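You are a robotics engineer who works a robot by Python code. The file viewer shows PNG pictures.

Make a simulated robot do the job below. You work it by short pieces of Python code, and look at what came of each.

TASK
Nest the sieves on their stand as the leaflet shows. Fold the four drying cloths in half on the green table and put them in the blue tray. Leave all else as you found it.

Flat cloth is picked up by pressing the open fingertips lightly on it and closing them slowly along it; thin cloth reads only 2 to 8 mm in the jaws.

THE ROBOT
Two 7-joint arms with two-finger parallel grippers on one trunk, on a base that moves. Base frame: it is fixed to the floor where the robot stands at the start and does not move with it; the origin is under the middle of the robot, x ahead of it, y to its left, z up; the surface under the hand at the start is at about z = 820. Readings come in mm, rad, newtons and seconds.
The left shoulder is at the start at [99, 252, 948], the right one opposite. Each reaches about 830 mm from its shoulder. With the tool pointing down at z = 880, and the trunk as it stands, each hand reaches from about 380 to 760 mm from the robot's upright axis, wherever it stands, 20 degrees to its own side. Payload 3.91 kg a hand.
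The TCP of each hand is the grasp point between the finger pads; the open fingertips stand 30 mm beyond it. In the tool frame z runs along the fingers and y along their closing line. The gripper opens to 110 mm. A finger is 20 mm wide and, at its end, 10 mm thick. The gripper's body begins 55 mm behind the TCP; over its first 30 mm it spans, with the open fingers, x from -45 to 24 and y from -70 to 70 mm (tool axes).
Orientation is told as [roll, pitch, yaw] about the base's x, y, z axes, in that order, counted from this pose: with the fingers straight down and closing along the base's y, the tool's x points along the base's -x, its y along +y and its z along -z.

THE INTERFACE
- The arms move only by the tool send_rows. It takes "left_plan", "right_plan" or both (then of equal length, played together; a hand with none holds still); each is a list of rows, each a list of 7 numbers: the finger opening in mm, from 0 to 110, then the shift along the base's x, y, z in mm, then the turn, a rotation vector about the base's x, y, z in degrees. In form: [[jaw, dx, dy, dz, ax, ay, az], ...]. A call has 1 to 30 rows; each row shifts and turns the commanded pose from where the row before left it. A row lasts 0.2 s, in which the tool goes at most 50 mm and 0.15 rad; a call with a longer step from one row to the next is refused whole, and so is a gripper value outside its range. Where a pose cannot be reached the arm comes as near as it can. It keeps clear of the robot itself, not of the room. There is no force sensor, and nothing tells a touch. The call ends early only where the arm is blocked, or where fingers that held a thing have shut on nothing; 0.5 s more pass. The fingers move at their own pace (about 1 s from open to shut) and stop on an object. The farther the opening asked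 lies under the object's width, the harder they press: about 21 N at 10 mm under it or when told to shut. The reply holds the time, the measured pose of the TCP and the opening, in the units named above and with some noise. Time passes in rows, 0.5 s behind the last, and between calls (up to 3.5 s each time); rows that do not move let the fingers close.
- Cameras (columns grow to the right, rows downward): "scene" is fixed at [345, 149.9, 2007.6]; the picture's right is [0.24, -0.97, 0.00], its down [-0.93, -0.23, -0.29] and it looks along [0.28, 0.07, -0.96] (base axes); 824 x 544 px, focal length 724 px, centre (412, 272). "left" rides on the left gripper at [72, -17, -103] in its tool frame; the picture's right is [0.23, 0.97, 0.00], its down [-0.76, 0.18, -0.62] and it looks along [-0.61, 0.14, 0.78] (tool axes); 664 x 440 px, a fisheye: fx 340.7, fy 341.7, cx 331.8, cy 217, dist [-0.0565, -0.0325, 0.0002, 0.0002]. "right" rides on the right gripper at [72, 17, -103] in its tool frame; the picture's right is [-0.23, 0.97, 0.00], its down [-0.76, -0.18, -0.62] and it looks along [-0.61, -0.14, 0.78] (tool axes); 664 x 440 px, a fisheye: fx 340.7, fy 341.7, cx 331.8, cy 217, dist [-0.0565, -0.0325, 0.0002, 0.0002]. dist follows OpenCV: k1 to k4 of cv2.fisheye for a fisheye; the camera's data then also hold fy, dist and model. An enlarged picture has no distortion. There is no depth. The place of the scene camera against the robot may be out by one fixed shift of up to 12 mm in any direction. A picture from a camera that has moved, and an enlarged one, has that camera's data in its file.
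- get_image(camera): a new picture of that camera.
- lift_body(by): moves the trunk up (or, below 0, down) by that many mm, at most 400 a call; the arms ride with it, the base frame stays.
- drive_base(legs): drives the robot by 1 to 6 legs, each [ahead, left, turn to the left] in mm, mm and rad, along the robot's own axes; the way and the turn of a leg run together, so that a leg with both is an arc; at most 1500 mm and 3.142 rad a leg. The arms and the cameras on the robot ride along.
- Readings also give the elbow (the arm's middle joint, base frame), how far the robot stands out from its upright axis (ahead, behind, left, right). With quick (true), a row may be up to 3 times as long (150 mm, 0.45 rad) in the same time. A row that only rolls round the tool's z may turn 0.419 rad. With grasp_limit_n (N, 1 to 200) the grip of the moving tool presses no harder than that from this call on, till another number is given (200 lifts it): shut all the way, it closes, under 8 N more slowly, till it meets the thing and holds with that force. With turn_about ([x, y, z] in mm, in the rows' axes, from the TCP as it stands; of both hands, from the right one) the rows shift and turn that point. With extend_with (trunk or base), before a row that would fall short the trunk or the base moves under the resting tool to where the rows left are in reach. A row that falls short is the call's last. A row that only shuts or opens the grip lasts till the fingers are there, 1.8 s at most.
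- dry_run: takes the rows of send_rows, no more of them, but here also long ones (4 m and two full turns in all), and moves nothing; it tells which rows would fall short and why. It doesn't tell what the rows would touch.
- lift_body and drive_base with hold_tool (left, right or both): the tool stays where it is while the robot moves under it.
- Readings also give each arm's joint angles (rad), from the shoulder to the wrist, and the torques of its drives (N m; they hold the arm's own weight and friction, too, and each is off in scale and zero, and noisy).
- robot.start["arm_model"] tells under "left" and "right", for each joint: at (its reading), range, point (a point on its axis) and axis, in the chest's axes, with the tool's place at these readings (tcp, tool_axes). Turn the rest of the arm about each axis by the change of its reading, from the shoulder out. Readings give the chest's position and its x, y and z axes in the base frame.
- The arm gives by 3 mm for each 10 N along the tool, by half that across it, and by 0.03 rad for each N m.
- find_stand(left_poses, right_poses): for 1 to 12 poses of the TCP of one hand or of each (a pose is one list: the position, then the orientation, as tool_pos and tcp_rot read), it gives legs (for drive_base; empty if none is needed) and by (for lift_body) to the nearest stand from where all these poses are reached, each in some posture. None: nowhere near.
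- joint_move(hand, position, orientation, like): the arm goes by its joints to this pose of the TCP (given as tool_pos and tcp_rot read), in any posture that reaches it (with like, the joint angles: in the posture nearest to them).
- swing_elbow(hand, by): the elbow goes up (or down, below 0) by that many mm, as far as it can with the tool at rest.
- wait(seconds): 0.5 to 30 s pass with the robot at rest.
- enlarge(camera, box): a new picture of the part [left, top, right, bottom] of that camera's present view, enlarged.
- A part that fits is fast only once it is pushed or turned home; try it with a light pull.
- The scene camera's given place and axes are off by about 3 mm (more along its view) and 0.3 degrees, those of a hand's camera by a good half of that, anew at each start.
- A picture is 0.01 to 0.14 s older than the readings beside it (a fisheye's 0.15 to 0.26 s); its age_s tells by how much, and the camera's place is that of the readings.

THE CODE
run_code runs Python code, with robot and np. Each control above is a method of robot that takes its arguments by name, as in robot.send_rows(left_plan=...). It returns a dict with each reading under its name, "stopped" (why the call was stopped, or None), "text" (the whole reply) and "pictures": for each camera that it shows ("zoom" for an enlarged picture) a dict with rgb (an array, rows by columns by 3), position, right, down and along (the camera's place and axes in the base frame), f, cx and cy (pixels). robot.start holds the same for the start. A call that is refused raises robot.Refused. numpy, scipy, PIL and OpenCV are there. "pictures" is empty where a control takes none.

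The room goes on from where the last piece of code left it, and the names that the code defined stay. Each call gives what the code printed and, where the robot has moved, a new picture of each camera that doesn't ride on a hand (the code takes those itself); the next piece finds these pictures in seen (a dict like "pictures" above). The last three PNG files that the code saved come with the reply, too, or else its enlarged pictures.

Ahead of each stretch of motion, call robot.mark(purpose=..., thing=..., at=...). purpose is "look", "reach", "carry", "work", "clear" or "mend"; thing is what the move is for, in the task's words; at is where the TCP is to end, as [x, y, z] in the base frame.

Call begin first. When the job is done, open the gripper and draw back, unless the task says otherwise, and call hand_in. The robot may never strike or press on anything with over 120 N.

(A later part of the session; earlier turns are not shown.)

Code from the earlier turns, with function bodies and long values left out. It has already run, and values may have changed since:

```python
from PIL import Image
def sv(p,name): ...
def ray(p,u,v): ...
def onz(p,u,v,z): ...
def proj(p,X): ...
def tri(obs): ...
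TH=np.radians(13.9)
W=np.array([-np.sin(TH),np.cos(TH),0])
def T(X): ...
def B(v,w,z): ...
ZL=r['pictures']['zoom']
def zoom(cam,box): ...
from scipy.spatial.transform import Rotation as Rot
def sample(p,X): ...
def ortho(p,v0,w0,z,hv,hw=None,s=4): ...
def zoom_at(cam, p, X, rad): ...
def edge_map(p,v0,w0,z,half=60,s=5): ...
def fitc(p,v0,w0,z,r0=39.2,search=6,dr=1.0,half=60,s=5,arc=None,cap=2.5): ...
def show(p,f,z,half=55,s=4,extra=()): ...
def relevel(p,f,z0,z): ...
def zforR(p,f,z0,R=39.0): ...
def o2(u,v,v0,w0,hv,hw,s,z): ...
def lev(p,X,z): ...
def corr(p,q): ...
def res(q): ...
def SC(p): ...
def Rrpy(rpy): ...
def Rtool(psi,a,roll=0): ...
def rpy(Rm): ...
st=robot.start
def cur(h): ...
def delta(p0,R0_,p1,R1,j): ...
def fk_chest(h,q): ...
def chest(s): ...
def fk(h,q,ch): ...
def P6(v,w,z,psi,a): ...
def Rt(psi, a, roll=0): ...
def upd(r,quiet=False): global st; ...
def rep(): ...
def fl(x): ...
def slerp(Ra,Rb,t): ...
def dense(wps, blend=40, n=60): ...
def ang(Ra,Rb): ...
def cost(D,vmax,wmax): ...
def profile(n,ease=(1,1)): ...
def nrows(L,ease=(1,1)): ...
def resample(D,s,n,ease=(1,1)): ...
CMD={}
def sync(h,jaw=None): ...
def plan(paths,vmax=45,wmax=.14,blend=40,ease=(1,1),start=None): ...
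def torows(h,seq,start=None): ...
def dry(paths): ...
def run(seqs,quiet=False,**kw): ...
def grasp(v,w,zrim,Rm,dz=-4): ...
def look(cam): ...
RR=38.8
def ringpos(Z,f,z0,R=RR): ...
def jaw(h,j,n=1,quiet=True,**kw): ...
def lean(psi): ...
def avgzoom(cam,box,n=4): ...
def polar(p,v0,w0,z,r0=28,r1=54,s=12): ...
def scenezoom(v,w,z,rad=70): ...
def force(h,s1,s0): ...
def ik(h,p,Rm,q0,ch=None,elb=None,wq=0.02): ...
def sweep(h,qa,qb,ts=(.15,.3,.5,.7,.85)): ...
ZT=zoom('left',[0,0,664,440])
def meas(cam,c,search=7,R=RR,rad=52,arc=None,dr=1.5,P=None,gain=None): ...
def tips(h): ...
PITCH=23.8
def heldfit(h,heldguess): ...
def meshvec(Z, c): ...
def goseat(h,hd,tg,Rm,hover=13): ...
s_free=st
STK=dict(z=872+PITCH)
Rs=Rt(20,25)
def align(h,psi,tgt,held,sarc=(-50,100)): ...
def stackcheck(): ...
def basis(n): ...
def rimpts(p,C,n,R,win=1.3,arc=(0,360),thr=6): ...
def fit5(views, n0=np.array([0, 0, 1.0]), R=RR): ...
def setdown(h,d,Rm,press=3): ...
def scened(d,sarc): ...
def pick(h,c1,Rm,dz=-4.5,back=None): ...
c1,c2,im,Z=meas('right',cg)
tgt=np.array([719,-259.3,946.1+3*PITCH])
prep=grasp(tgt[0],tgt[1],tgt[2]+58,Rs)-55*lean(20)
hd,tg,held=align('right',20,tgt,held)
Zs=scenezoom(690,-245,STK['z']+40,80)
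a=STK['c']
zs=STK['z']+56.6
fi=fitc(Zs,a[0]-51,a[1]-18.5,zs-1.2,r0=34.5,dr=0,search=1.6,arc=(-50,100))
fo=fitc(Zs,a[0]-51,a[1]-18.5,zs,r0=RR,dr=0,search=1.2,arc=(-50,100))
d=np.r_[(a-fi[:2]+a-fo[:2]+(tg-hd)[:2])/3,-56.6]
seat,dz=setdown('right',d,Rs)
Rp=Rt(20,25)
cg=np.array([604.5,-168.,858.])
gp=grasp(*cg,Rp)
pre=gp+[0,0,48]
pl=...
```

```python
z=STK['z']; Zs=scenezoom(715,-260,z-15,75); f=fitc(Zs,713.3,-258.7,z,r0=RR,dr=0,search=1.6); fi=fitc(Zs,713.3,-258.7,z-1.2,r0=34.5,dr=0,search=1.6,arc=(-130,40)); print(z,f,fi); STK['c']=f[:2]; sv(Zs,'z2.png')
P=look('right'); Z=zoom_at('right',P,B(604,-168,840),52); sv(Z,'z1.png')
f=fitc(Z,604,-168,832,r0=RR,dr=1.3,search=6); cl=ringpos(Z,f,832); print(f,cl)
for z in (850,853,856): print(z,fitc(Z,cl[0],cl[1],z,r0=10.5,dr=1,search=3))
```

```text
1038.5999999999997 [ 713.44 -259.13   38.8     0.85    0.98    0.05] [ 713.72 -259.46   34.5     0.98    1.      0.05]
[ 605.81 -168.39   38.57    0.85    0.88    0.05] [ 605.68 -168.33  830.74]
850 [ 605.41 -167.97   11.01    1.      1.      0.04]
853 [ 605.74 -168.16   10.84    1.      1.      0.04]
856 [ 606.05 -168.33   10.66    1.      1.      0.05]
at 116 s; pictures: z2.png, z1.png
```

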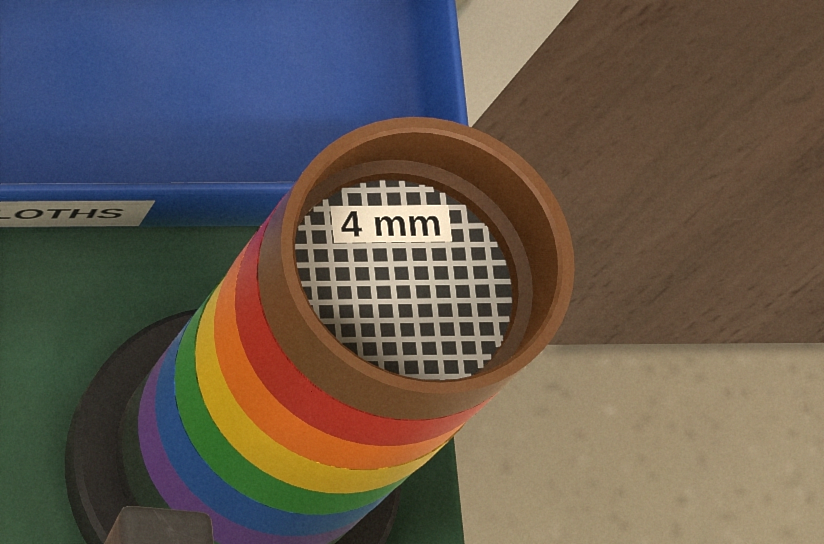

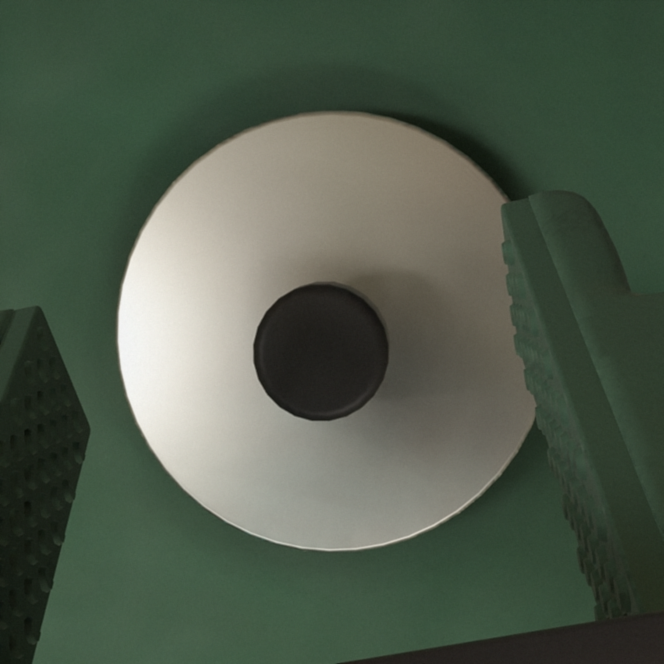

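```python
gp=grasp(605.7,-168.3,856.3,Rp,dz=-4)
run(plan({'right':[(gp,Rp,42)]},vmax=22),quiet=True); jaw('right',0,n=2,quiet=False)
assert 17<st['right_gripper_width']<24
p,Rm=cur('right'); Z=zoom('right',[200,0,470,280]); f=fitc(Z,*cl,r0=RR,dr=1,search=2); c=ringpos(Z,f,cl[2]); print(f,c); held=Rm.T@(B(*c)-p); print(held)
tgt=np.array([719,-259.5,1019.2+PITCH])
robot.mark(purpose='carry',thing='lid of the sieves',at=fl(B(tgt[0],tgt[1],tgt[2]+3)-Rs@held))
prep=B(tgt[0],tgt[1],tgt[2]+32)-Rs@held-52*lean(20)
pl=plan({'right':[(gp+B(-3,0,60),Rp,0,25),(B(595,-245,prep[2]),Rs,0,55),(prep,Rs,0)]},vmax=36); print(T(prep),dry(pl)); run(pl)
Z=zoom('right',[200,0,470,280]); p,Rm=cur('right'); hc=T(p+Rm@held)
n1,Cs=fit5([(Z,p+Rm@held,(-60,100))])
f=fitc(Z,*hc,r0=RR,dr=1,search=2); hd=ringpos(Z,f,hc[2]); print(f,hd)
ft=fitc(Z,*tgt,r0=RR,dr=1.2,search=3.3,arc=(-80,120)); tg=ringpos(Z,ft,tgt[2]); print(ft,tg,tg-hd)
sv(Z,'z2.png'); Image.fromarray(np.hstack([show(Z,f,hc[2]),show(Z,ft,tgt[2])])).save('z3.png')
ds=scened(tg-hd,(-50,100))
```

```text
left tcp [ 600.68  269.7  1000.3 ] jaw 97.9 elb [ 346.24  512.84 1052.9 ] q [ 2.06  1.48 -1.02  2.19 -1.59  1.61  0.68]
right tcp [ 599.11 -170.41  866.  ] jaw 20.8 elb [ 368.14 -456.81 1101.2 ] q [ 2.36  0.4  -1.84  1.81 -1.77  1.06  0.9 ]
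t 118.0 base [74.8, 1.2, 0.001] chest [ 133.89  -33.03 1054.2 ] bow 33.4 out [590.0, 320.0, 650.0, 420.0] [-306.0, 208.0]
right err [-0.24  0.2  -0.8 ] rot [ 0.07  0.27 -0.02]
[ 605.22 -168.13   39.25    0.72    0.74    0.06] [ 605.46 -168.26  832.55]
[-7.95  0.27 33.18]
[ 663.63 -279.36 1108.43] every row is in reach
left tcp [ 600.85  269.55 1000.3 ] jaw 97.9 elb [ 345.34  512.96 1054.1 ] q [ 2.06  1.48 -1.02  2.19 -1.59  1.61  0.68]
right tcp [ 663.86 -279.67 1107.  ] jaw 20.8 elb [ 337.22 -456.48 1184.1 ] q [ 2.61  0.43 -1.59  1.25 -1.33  1.44  0.27]
t 120.6 base [74.8, 1.2, 0.001] chest [ 133.76  -33.1  1055.2 ] bow 33.3 out [680.0, 320.0, 650.0, 430.0] [-306.0, 208.0]
right err [ 0.22 -0.31 -1.43] rot [-0.18  0.45  0.27]
tilt deg (v,w) [0.23 3.76] [array([ 670.38, -277.16, 1075.37])] res 0.07571997677584719 78
[ 670.33 -277.46   38.91    0.69    0.74    0.06] [ 670.39 -277.49 1073.97]
[ 720.7  -260.78   38.69    0.91    0.99    0.04] [ 720.78 -260.7  1042.46] [ 50.39  16.79 -31.5 ]
scene delta [48.65 17.83] [0.89 1.   0.08]
at 121 s; pictures: scene, z2.png, z3.png, z1.png
```

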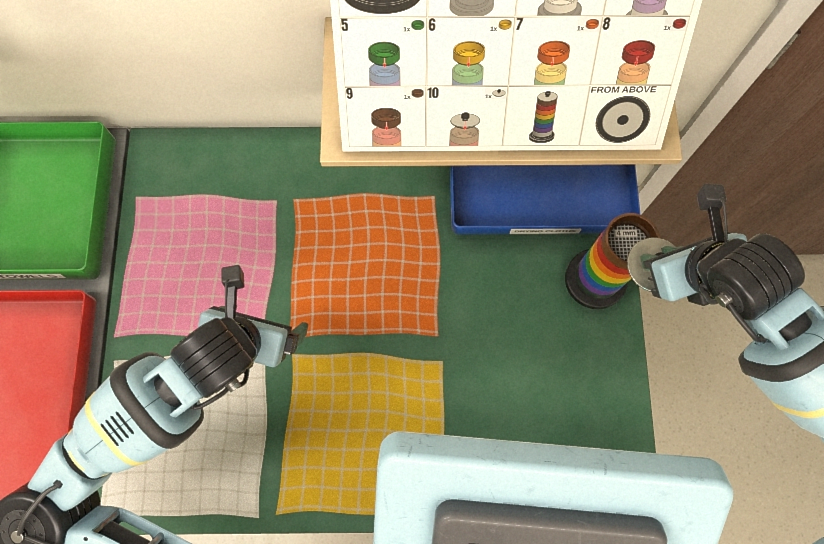

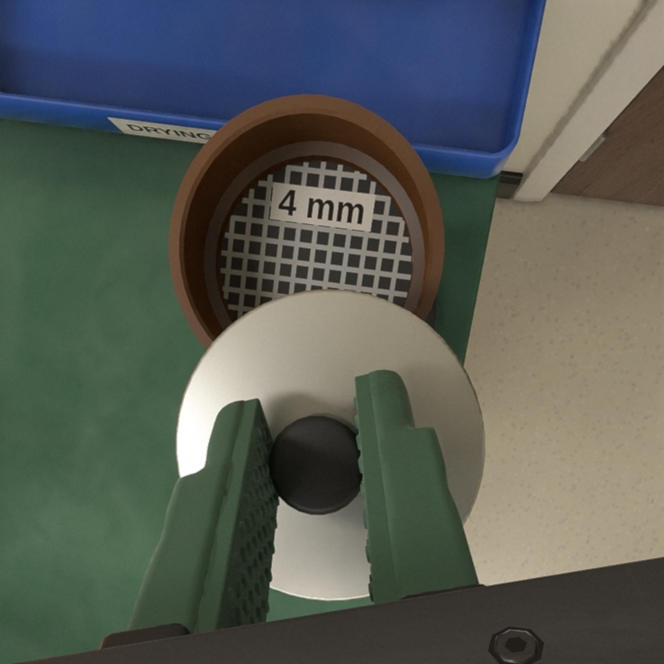

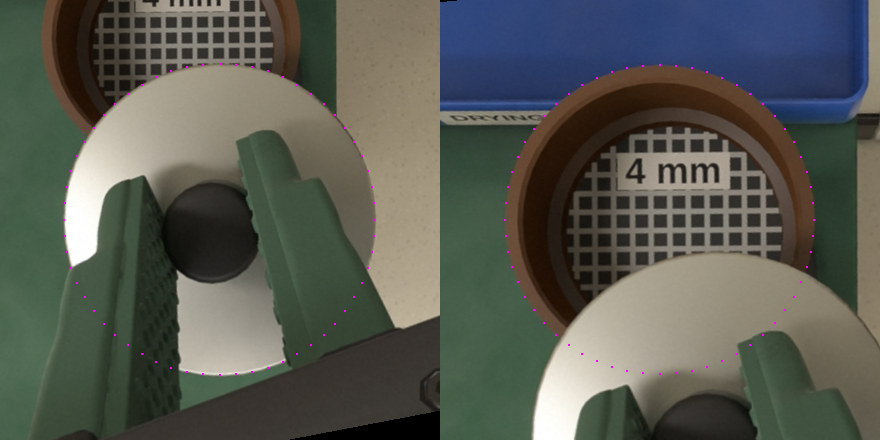

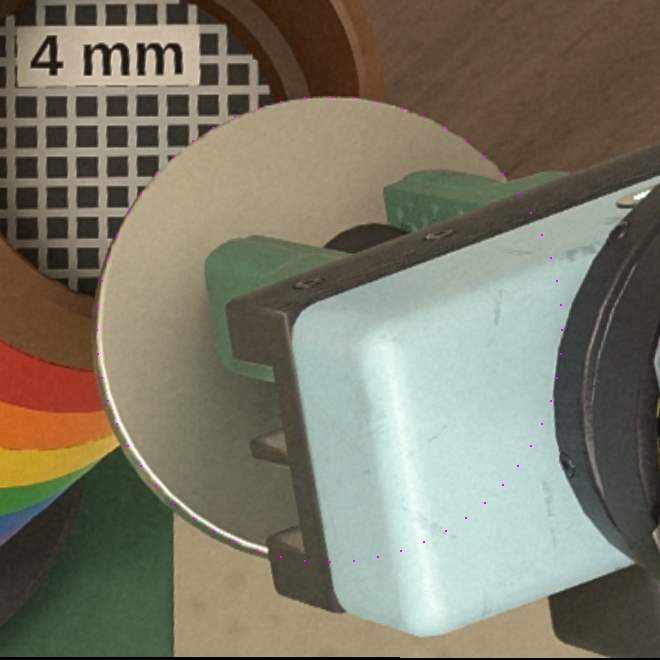

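```python
seat,dz=setdown('right',np.array([48.9,17.7,-31.5+2.7-PITCH]),Rs)
Zs=scenezoom(715,-260,STK['z']-10,70); sv(Zs,'z1.png'); print(fitc(Zs,713.4,-259.1,STK['z']+2.7,r0=RR,dr=0,search=3,arc=(-50,100)))
```

```text
above seat -1.3 err [-0.2   0.02  1.7 ] force [4.09 0.15 4.18]
[ 712.82 -258.65   38.8     0.95    0.97    0.05]
at 123 s; pictures: scene, z1.png
```

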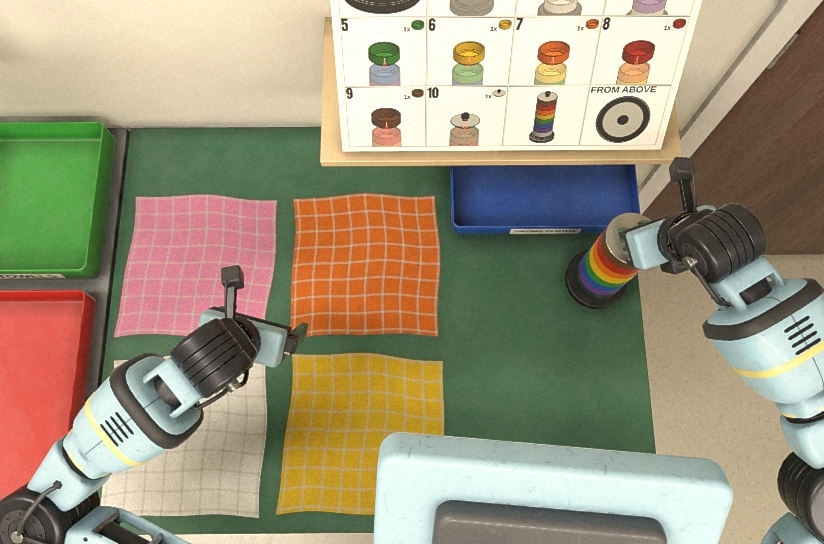

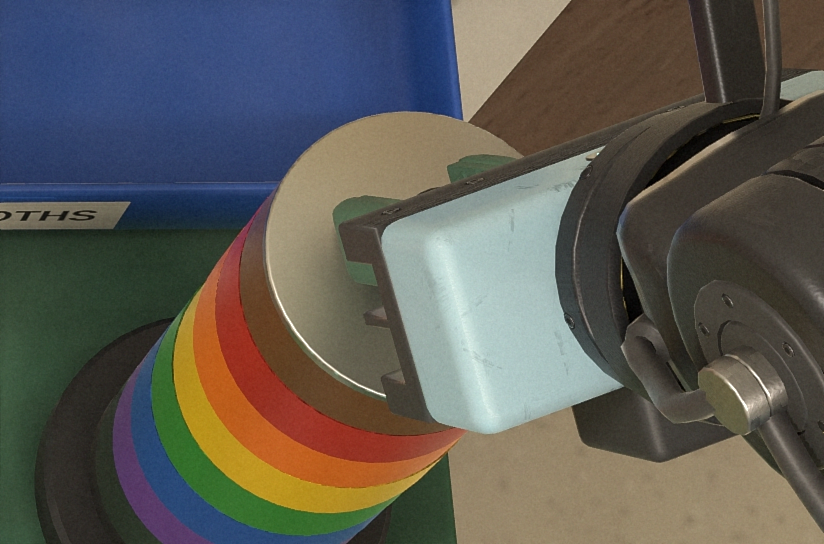

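```python
robot.mark(purpose='clear',thing='lid of the sieves',at=fl(B(540,-190,1060)))
jaw('right',52)
pl=plan({'right':[(seat-25*lean(20)+[0,0,42],Rs,52,22),(B(610,-260,1110),Rt(35,22),52,50),(B(520,-200,1010),Rt(76,20),52)]},vmax=42); print(dry(pl)); run(pl)
for u,v in [(555,492),(549,503),(548,599),(664,520),(600,664)]:
    o,d=ray(ZL,u,v); o=T(o); d=T(d); print((u,v),[ (o+d*(x-o[0])/d[0]).round() for x in (600,800,950)])
Zs=scenezoom(715,-260,950,130); sv(Zs,'z1.png')
Image.fromarray(np.vstack([ortho(ZT,880,-170,z,140,200,s=2.5) for z in (816,860)])).save('z2.png')
sv(zoom('right',[0,0,664,440]),'z3.png')
```

```text
every row is in reach
left tcp [ 600.68  269.7  1000.3 ] jaw 97.9 elb [ 345.19  513.2  1055.  ] q [ 2.05  1.48 -1.02  2.19 -1.59  1.61  0.68]
right tcp [ 520.5  -199.99 1008.9 ] jaw 51.7 elb [ 322.83 -505.45 1128.1 ] q [ 2.43  0.59 -1.49  1.83 -1.18  1.41 -0.3 ]
t 126.0 base [74.8, 1.2, 0.001] chest [ 133.45  -33.13 1055.9 ] bow 33.3 out [530.0, 320.0, 650.0, 480.0] [-306.0, 208.0]
right err [ 0.5   0.01 -1.1 ] rot [-0.   -0.11  0.05]
(555, 492) [array([ 600.,  346., 1147.]), array([ 800.,  541., 1125.]), array([ 950.,  687., 1109.])]
(549, 503) [array([ 600.,  336., 1152.]), array([ 800.,  519., 1137.]), array([ 950.,  656., 1126.])]
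(548, 599) [array([ 600.,  302., 1184.]), array([ 800.,  439., 1211.]), array([ 950.,  541., 1232.])]
(664, 520) [array([ 600.,  398., 1158.]), array([ 800.,  662., 1152.]), array([ 950.,  860., 1147.])]
(600, 664) [array([ 600.,  308., 1198.]), array([ 800.,  454., 1243.]), array([ 950.,  563., 1277.])]
at 126 s; pictures: scene, z1.png, z2.png, z3.png
```

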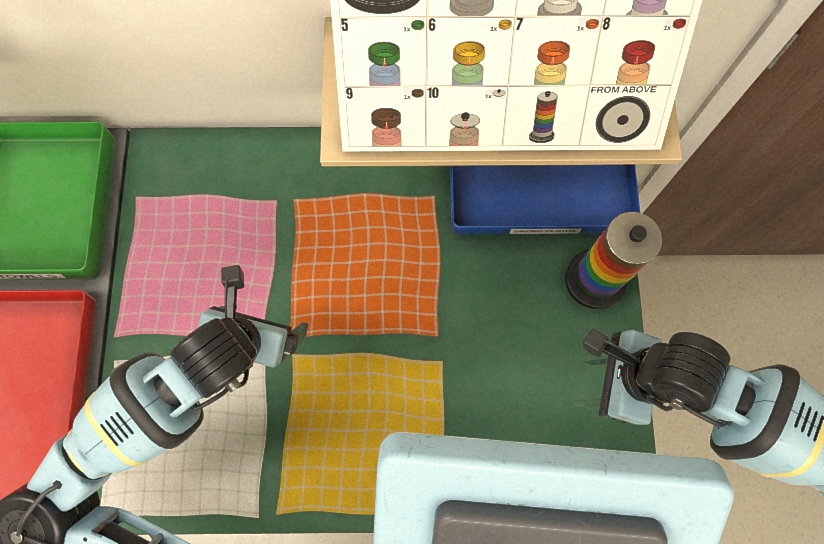

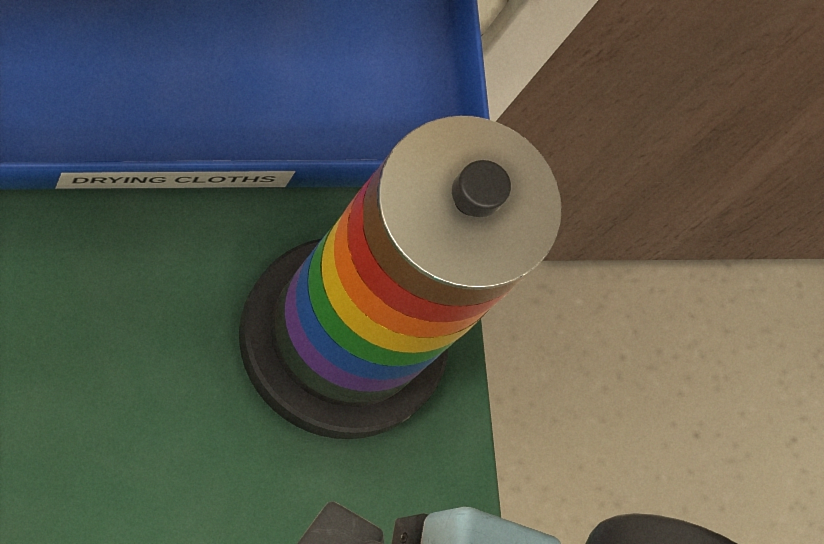

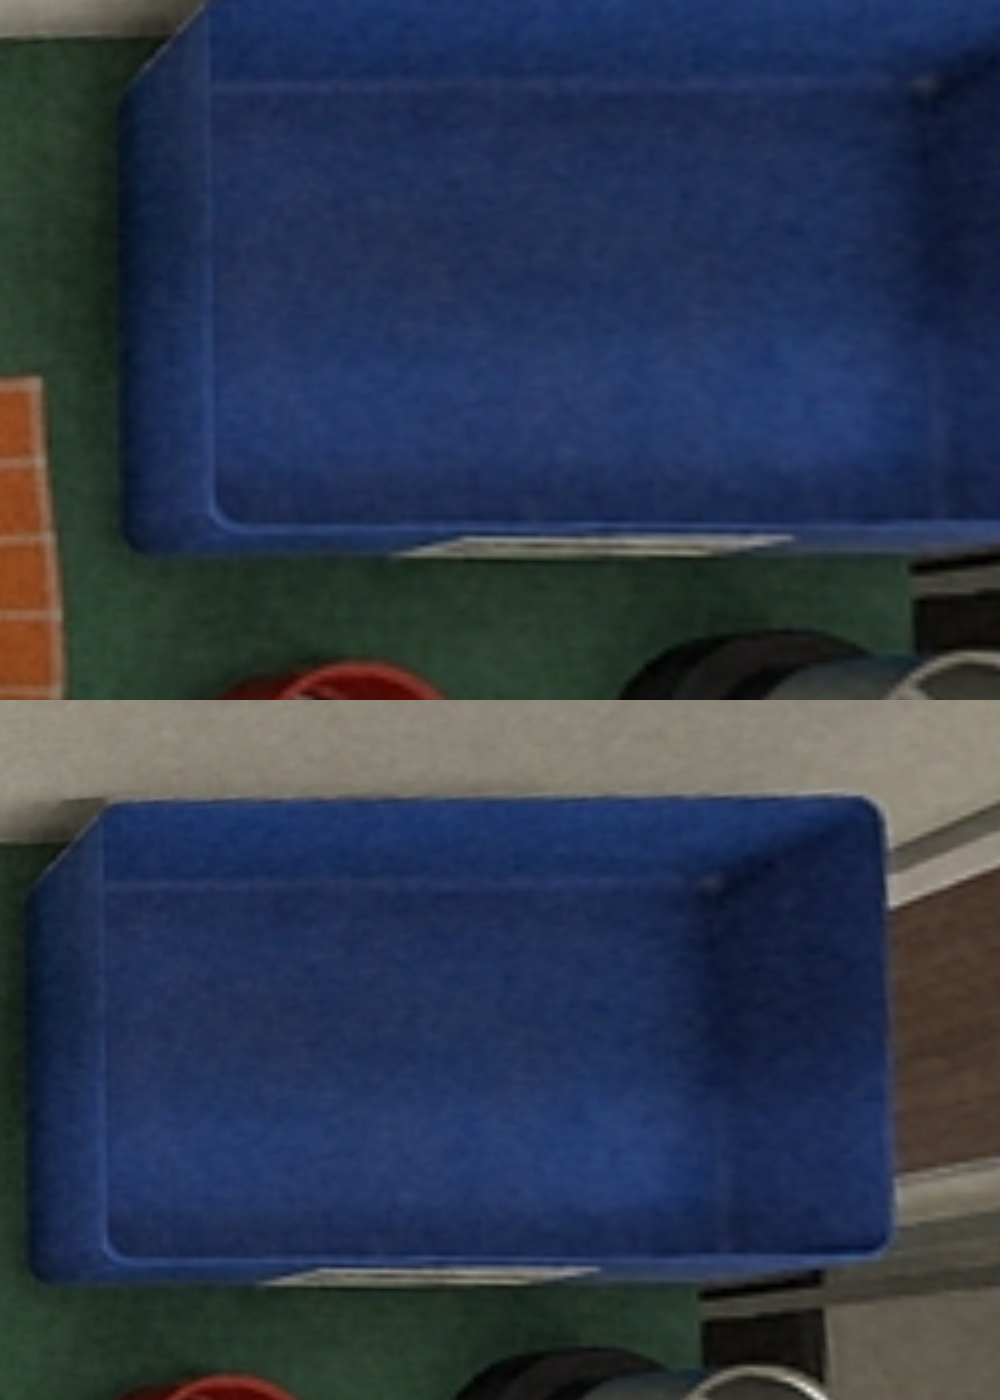

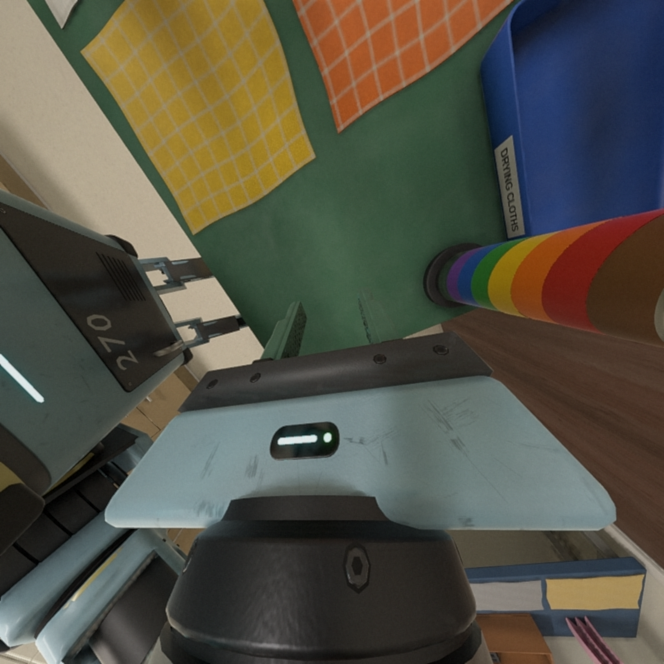

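```python
ZB=zoom('right',[0,0,664,440])
Image.fromarray(np.clip(ZB['rgb'][160:664,0:280]*1.6,0,255).astype(np.uint8)).resize((700,1260),Image.LANCZOS).save('z1.png')
ZS2=SC(zoom('scene',[90,180,460,544]))
Image.fromarray(ortho(ZS2,600,280,823,300,310,s=2)).save('z2.png')
c,Rc=chest(st)
def sym(pa,pb):
    oa,da=ray(ZB,*pa); ob,db=ray(ZB,*pb); oa=Rc.T@(oa-c); da=Rc.T@da; db=Rc.T@db; M=np.array([1,-1,1])
    A=np.c_[da,-db*M]; t=np.linalg.lstsq(A,oa*M-oa,rcond=None)[0]; return oa+da*t[0],oa+db*t[1]
print(sym((122,245),(182,352)))
```

```text
(array([ 148.17,  116.73, -182.65]), array([ 146.64, -116.76, -182.09]))
at 126 s; pictures: z1.png, z2.png
```

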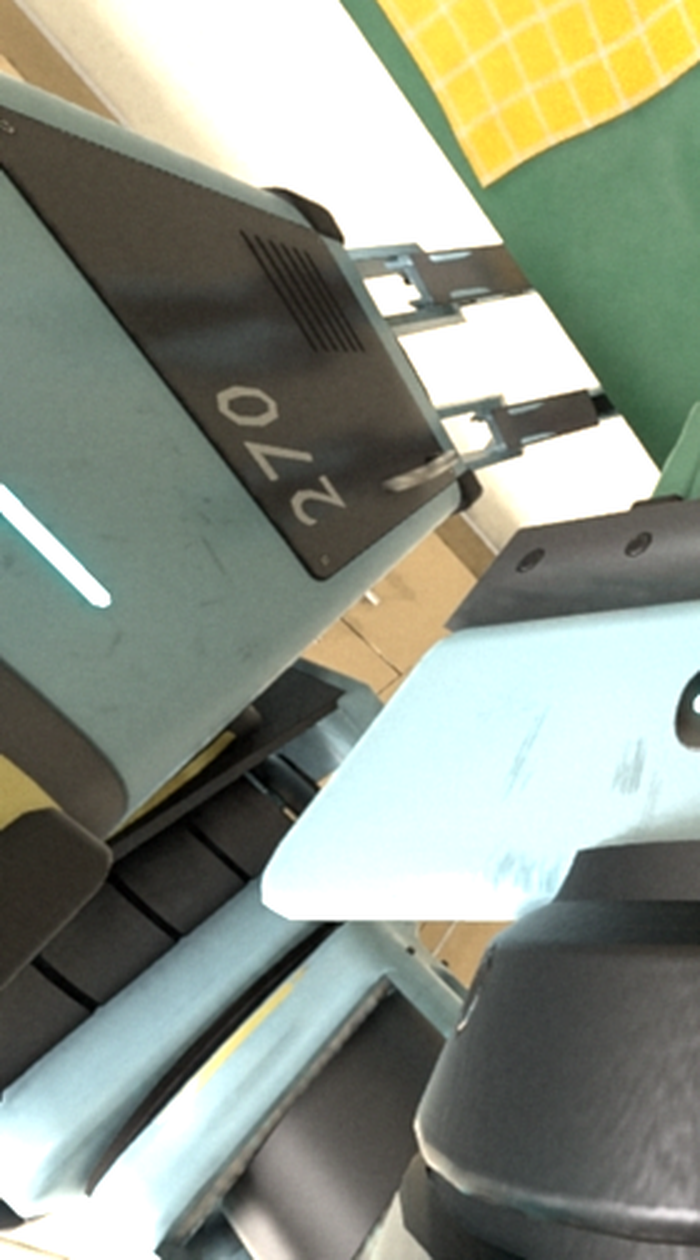

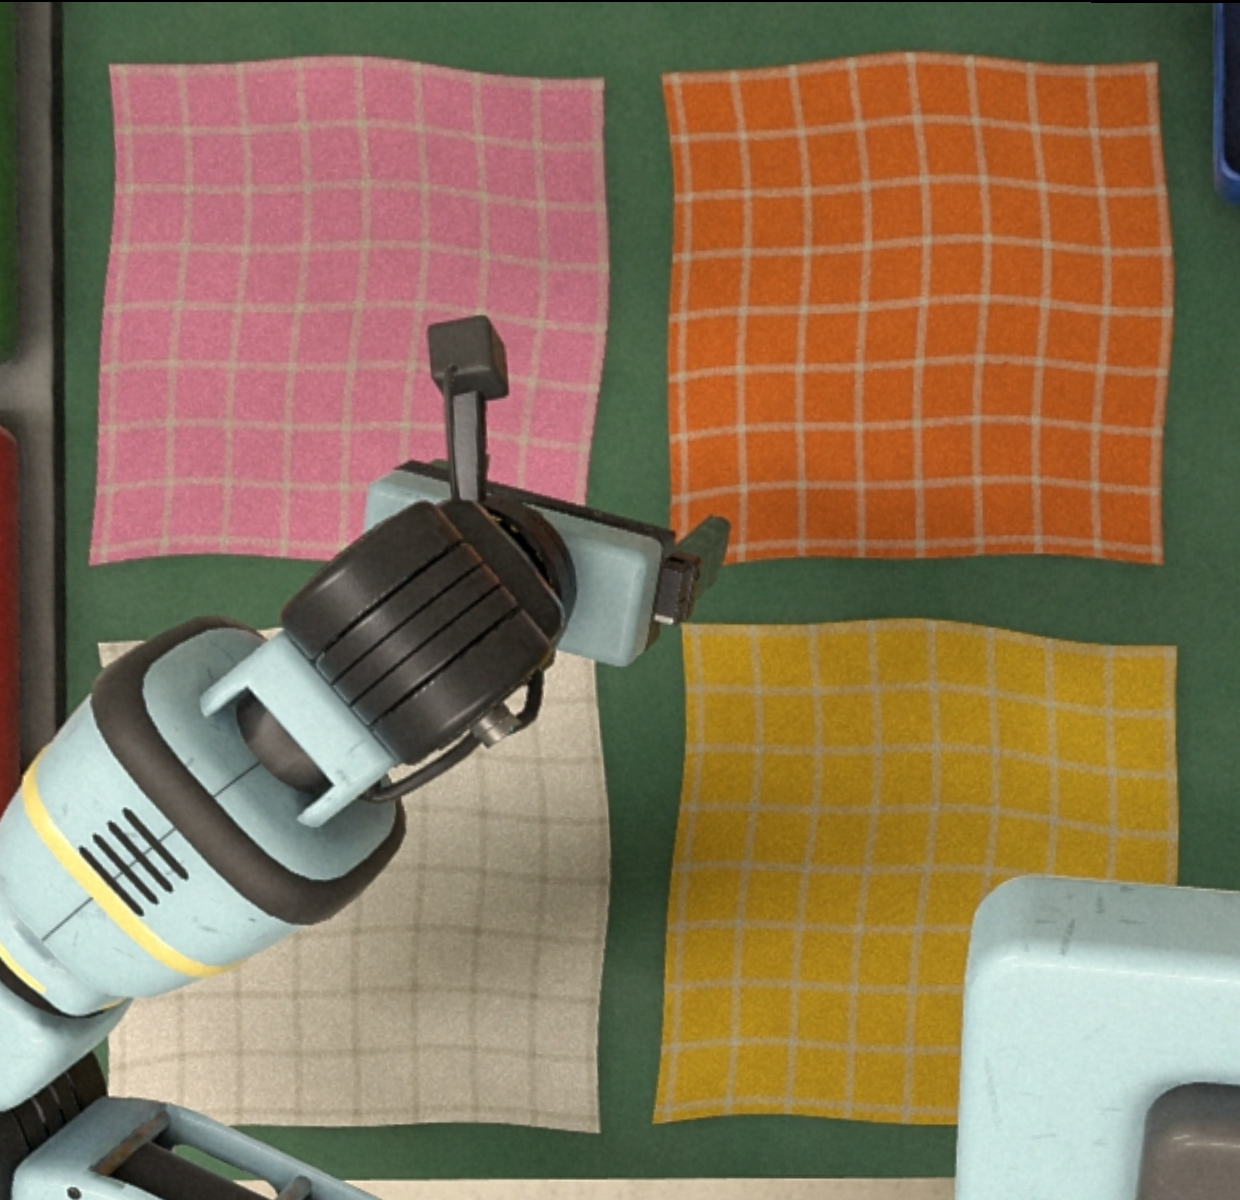

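```python
def leg_to(v,w,head_deg):
    x,y,th=st['robot x, y, heading']; t=B(v,w,0)[:2]-[x,y]; c,s=np.cos(th),np.sin(th); d=np.array([c*t[0]+s*t[1],-s*t[0]+c*t[1]])
    dth=np.radians(head_deg)+TH-th
    if abs(dth)>1e-3: d=np.linalg.solve(np.array([[np.sin(dth),np.cos(dth)-1],[1-np.cos(dth),np.sin(dth)]])/dth,d)
    return [float(d[0]),float(d[1]),float(dth)]
robot.mark(purpose='reach',thing='yellow drying cloth',at=fl(B(454,32,852)))
upd(robot.lift_body(by=100,hold_tool='both'))
lg=leg_to(145,290,0); print(lg)
upd(robot.drive_base(legs=[lg],hold_tool='both')); sync('left');sync('right')
print(T(list(st['robot x, y, heading'][:2])+[0]))
sv(zoom('right',[0,0,664,440]),'z1.png')
```

```text
left tcp [600.8  269.77 999.7 ] jaw 97.9 elb [ 320.56  521.05 1142.  ] q [ 1.85  1.51 -1.28  2.21 -1.79  1.33  0.7 ]
right tcp [ 520.42 -199.87 1008.6 ] jaw 51.7 elb [ 313.95 -504.29 1188.  ] q [ 2.2   0.6  -1.64  1.84 -1.31  1.23 -0.35]
t 128.2 base [74.8, 1.2, 0.001] chest [ 115.69  -28.73 1150.8 ] bow 26.3 out [530.0, 290.0, 650.0, 480.0] [-406.0, 108.0]
[34.68900486459528, 314.02033874075863, 0.2416007660272118]
left tcp [ 601.06  272.9  1000.1 ] jaw 97.9 elb [ 538.46  598.16 1120.  ] q [ 1.95  0.25 -1.4   1.97 -2.02  1.68  1.4 ]
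right tcp [ 519.25 -197.11 1008.7 ] jaw 51.7 elb [ 199.55 -292.61 1143.1 ] q [ 2.14  1.68 -1.54  1.89 -1.23  1.56 -1.1 ]
t 135.2 base [74.1, 316.8, 0.235] chest [ 190.28  293.48 1150.8 ] bow 26.3 out [500.0, 290.0, 370.0, 650.0] [-405.0, 109.0]
[148.03 289.72   0.  ]
at 135 s; pictures: scene, z1.png
```

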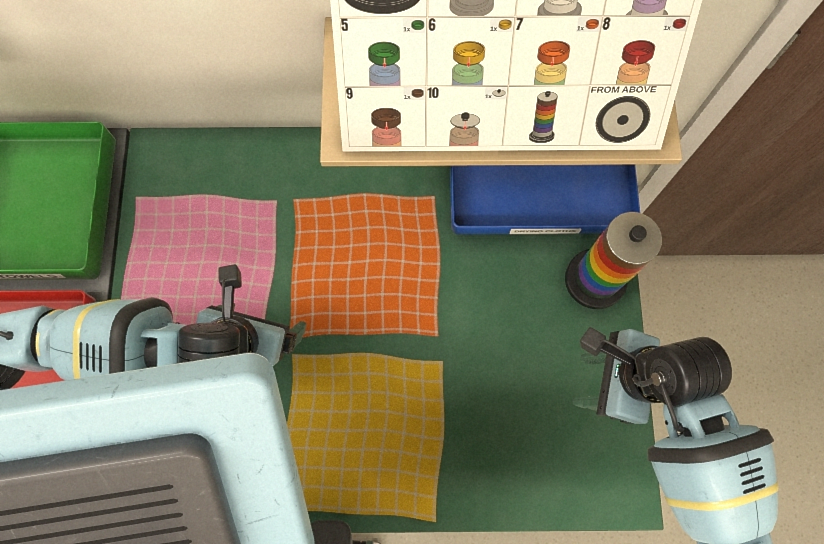

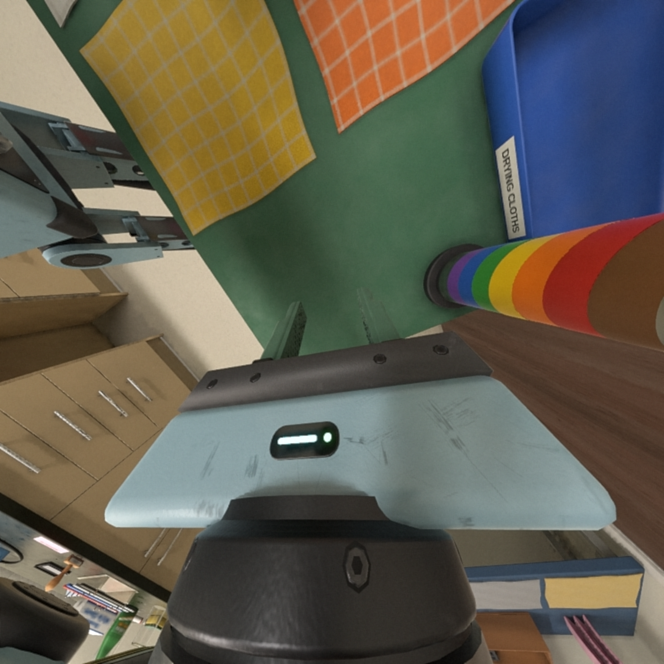

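```python
def tip(v,w,z,Rm): return B(v,w,z)-Rm@np.array([-10.,0,30])
def tipof(h):
    p,Rm=cur(h); return T(p+Rm@np.array([-10.,0,30]))
def Rside(sgn,a=20,back=0):  # closing along v; back>0: fingers point back toward the robot
    return Rot.from_rotvec(W*np.radians(back)).as_matrix()@Rt(90*sgn,a)
RR_,RL_=Rside(1),Rside(-1)
print(T(Rside(1,20,25)[:,2]))
def both(vr,wr,vl,wl,zr,zl,j,back=0,a=20):
    A,Bm=Rside(1,a,back),Rside(-1,a,back); return (tip(vr,wr,zr,A),A,j),(tip(vl,wl,zl,Bm),Bm,j)
stg=[both(456,32,465,228,858,852,52),both(456,32,465,228,820,814,52),both(456,32,465,228,935,929,0),both(590,32,590,228,830,824,0,25),both(630,32,630,228,880,874,30,25)]
print(dry({'right':[s[0] for s in stg],'left':[s[1] for s in stg]}))
Rc1=Rt(-25,35);Rc2=Rt(-25,55);Rc3=Rt(-25,42)
print(dry({'right':[(tip(575,130,824,Rc1),Rc1,50),(tip(600,130,975,Rc2),Rc2,0),(tip(805,-140,975,Rc2),Rc2,0),(tip(935,-140,835,Rc3),Rc3,0)],'left':[(B(560,420,980),RL_,50)]*4}))
pl=plan({'right':[stg[0][0]],'left':[stg[0][1]]},vmax=40); print(len(pl['left']),dry(pl))
```

```text
[-0.4   0.34 -0.85]
every row is in reach
every row is in reach
12 every row is in reach
at 135 s; pictures: scene
```

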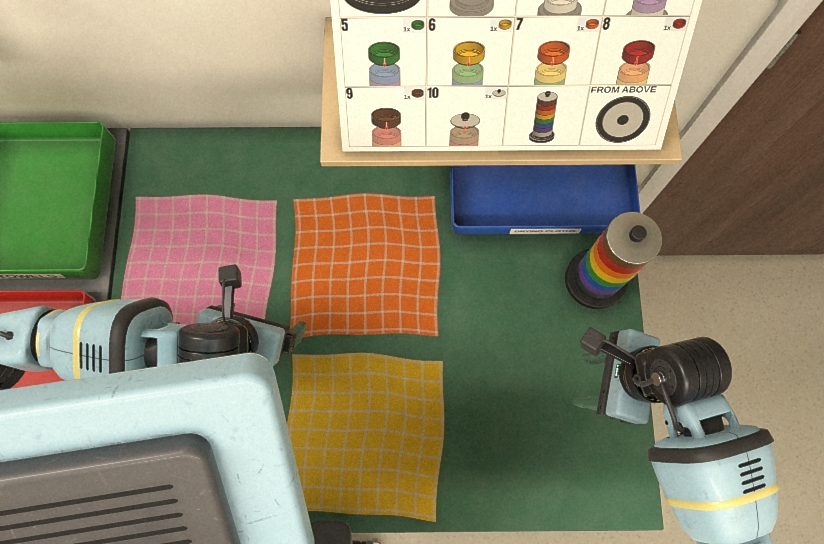

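```python
robot.mark(purpose='reach',thing='yellow drying cloth',at=fl(stg[1][0][0]))
run(pl); upd(robot.wait(seconds=.5),True)
ZA=zoom('right',[40,0,624,440]); ZBl=zoom('left',[40,0,624,440])
Image.fromarray(np.hstack([ortho(ZA,460,130,824,150,150,s=2.5),ortho(ZBl,460,130,818,150,150,s=2.5)])).save('z1.png')
Image.fromarray(np.hstack([look('right')['rgb'],look('left')['rgb']])).save('z2.png')
print(T(ZA['position']),T(ZBl['position']),tipof('right'),tipof('left'))
```

```text
left tcp [464.96 227.46 883.5 ] jaw 53.6 elb [ 529.42  595.35 1059.9 ] q [ 1.78  0.24 -1.62  2.12 -1.95  1.27  0.33]
right tcp [456.33  30.67 889.9 ] jaw 51.7 elb [ 284.22 -283.48 1129.  ] q [ 1.96  1.42 -1.79  2.47 -1.63  1.1  -0.56]
t 138.1 base [74.1, 316.8, 0.235] chest [ 190.32  293.27 1150.2 ] bow 26.4 out [450.0, 290.0, 370.0, 640.0] [-405.0, 109.0]
right err [ 0.33 -0.46  0.29] rot [-0.09 -0.13 -0.14]
left err [-0.04 -1.4  -0.11] rot [-0.22 -0.28  0.17]
[ 473.18   63.38 1011.3 ] [ 482.38  195.86 1005.5 ] [455.93  31.75 858.19] [465.32 226.59 852.09]
at 139 s; pictures: scene, z1.png, z2.png
```

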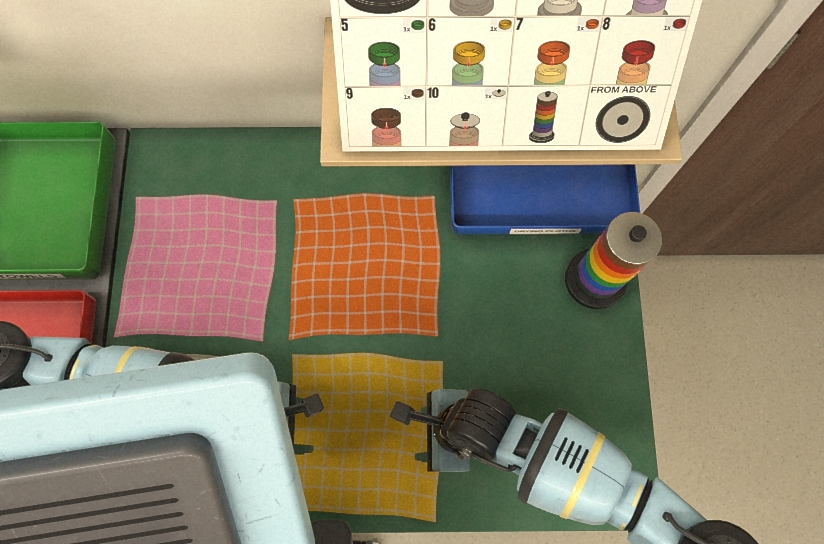

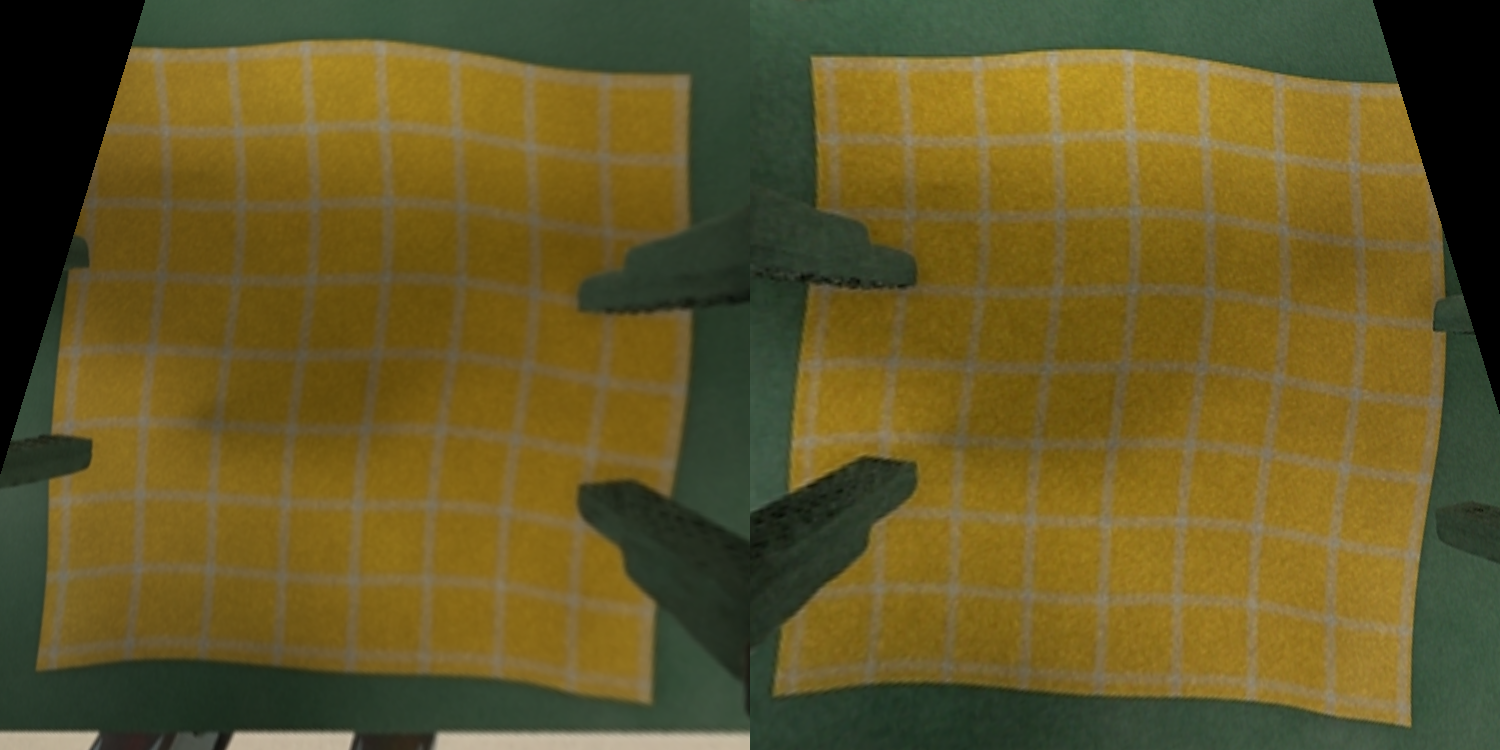

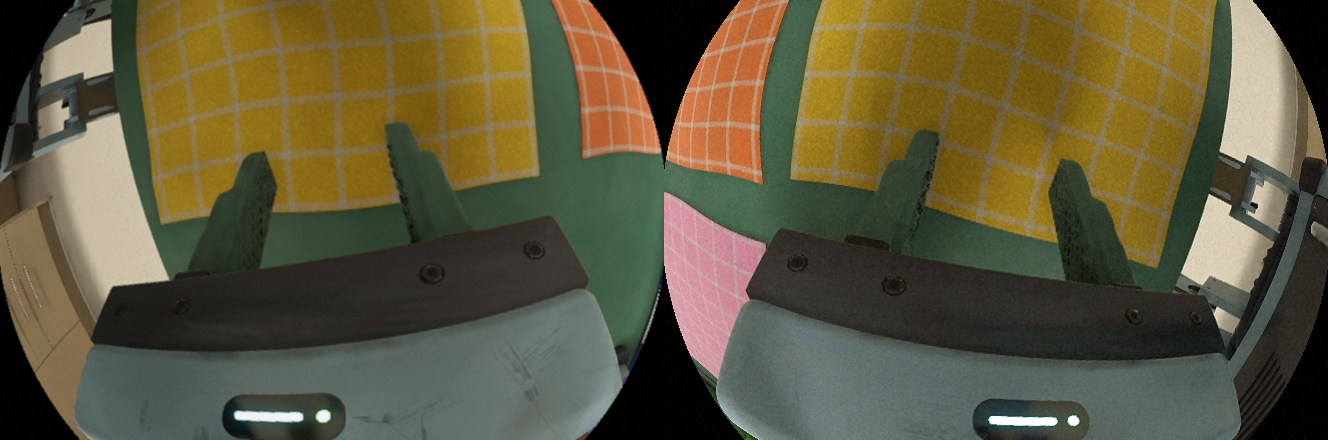

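```python
def go2(sr,sl,**kw):
    q=kw.pop('quiet',False); return run(plan({'right':sr if isinstance(sr,list) else [sr],'left':sl if isinstance(sl,list) else [sl]},**kw),quiet=q)
def press():
    out={}
    for h in ('right','left'): out[h]=cur(h)[0][2]-CMD[h][0][2]; print(h,'tip',tipof(h),'pressed',round(out[h],1),'force',force(h,st,s_free),'jaw',st[h+'_gripper_width'])
    return out
s_free=st
a,b=both(455.8,36,462,230,819.5,818,52)
go2(a,b,vmax=12,quiet=True); press()
```

```text
right tip [455.67  35.76 821.89] pressed 2.4 force [ 4.29  6.69 -2.15] jaw 51.7
left tip [461.69 228.74 821.1 ] pressed 3.1 force [ 0.47 -0.77  7.01] jaw 50.6
at 140 s; pictures: scene
```

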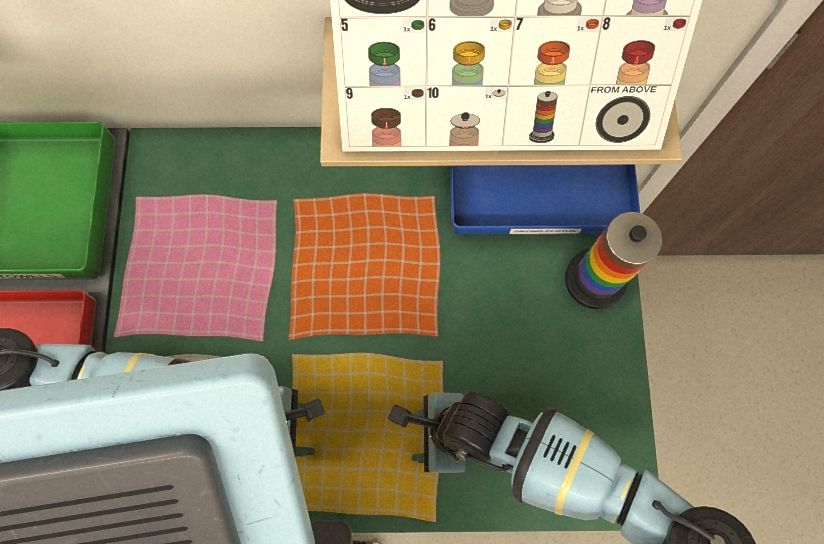

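```python
def close_slow(hs,j0=52,dz=None,n=7):
    seq={}
    for h in hs:
        p,Rm,_=CMD[h]; d=(dz or {}).get(h,0)
        js=list(np.linspace(j0,12,n)[1:])+[0,0]
        seq[h]=[(p+np.array([0,0,d]),Rm,j) for j in js]
    run(seq,quiet=True)
robot.mark(purpose='work',thing='yellow drying cloth',at=fl(both(590,36,590,230,830,829,0,25)[0][0]))
close_slow(('right','left'),dz={'right':.8,'left':1.2}); press()
def hands(name='z2.png',g=1.3): Image.fromarray(np.clip(np.hstack([look('right')['rgb'],look('left')['rgb']])*g,0,255).astype(np.uint8)).save(name)
hands(); sv(scenezoom(460,130,830,160),'z1.png')
```

```text
right tip [455.78  36.24 821.9 ] pressed 1.6 force [4.07 6.14 0.34] jaw 2.2
left tip [462.35 228.56 821.  ] pressed 1.8 force [1.25 0.63 5.05] jaw 6.1
at 148 s; pictures: scene, z2.png, z1.png
```

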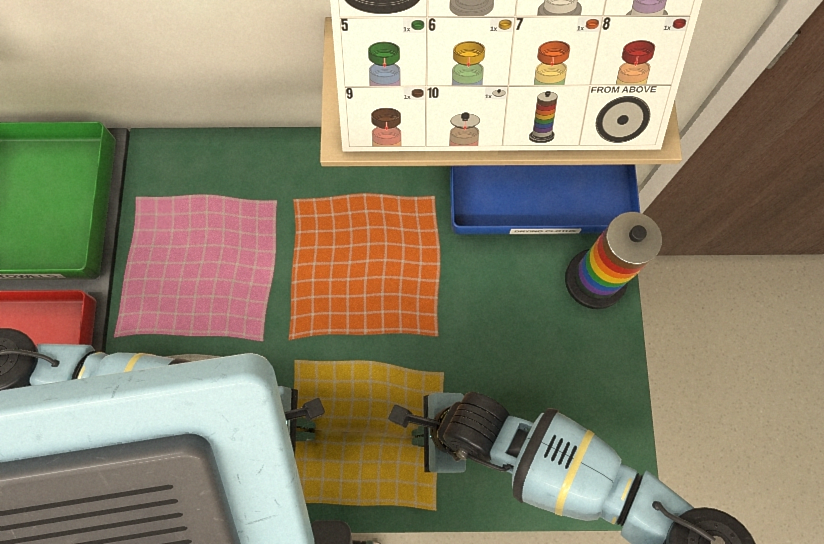

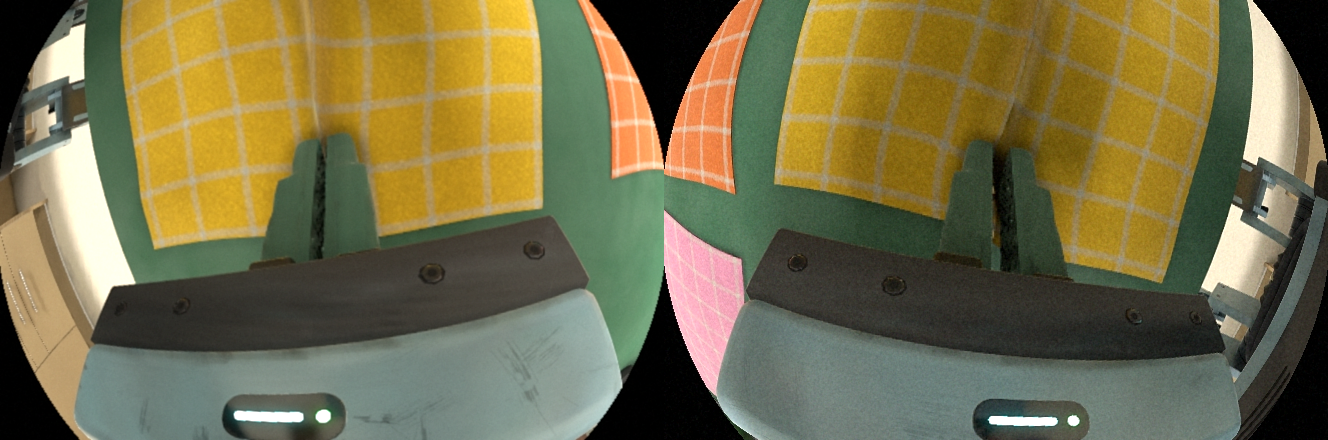

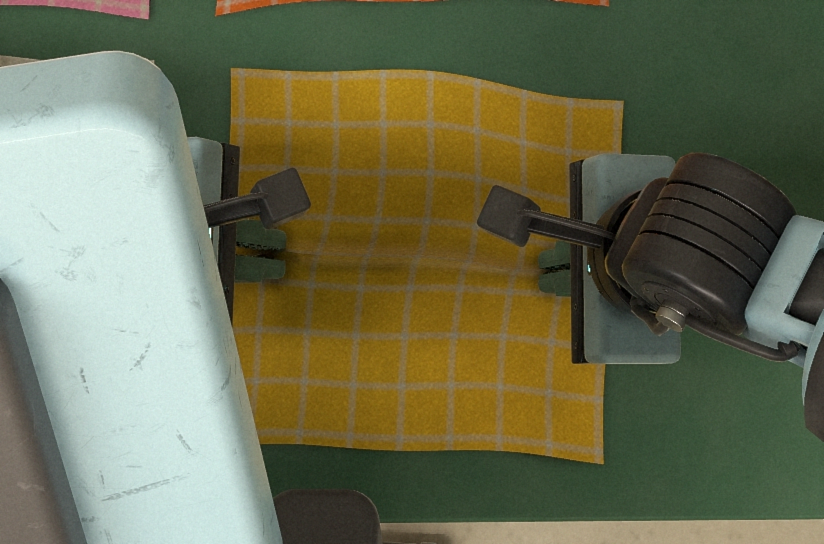

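```python
a,b=both(458,35.5,460,230,938,937,0)
go2(a,b,vmax=22,quiet=True); press()
```

```text
right tip [457.56  35.16 938.09] pressed 0.1 force [-5.35 -0.91  3.03] jaw 2.2
left tip [460.68 228.52 936.89] pressed -0.1 force [-2.58  2.43  2.3 ] jaw 2.0
at 151 s; pictures: scene
```

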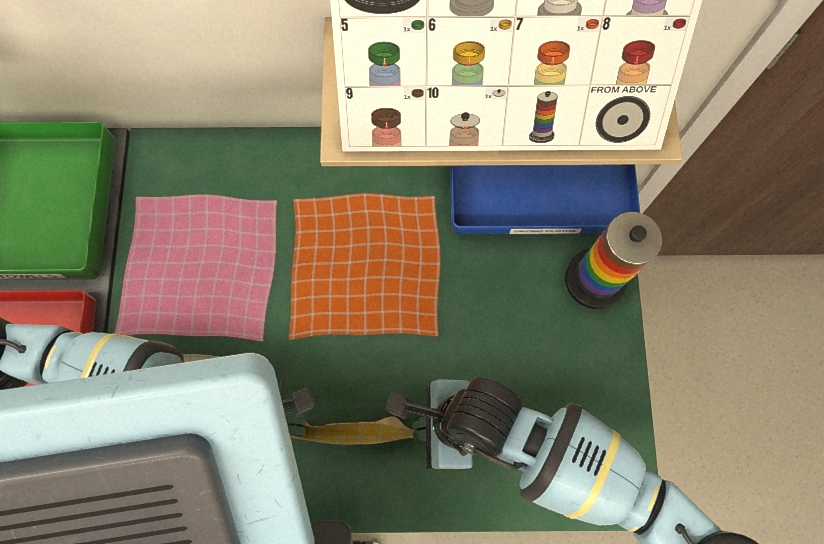

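```python
hands(); sv(scenezoom(460,130,880,160),'z1.png')
Image.fromarray(np.clip(np.hstack([zoom('right',[100,0,560,300])['rgb'],zoom('left',[100,0,560,300])['rgb']])*1.3,0,255).astype(np.uint8)).save('z3.png')
```

```text
at 151 s; pictures: z2.png, z1.png, z3.png
```

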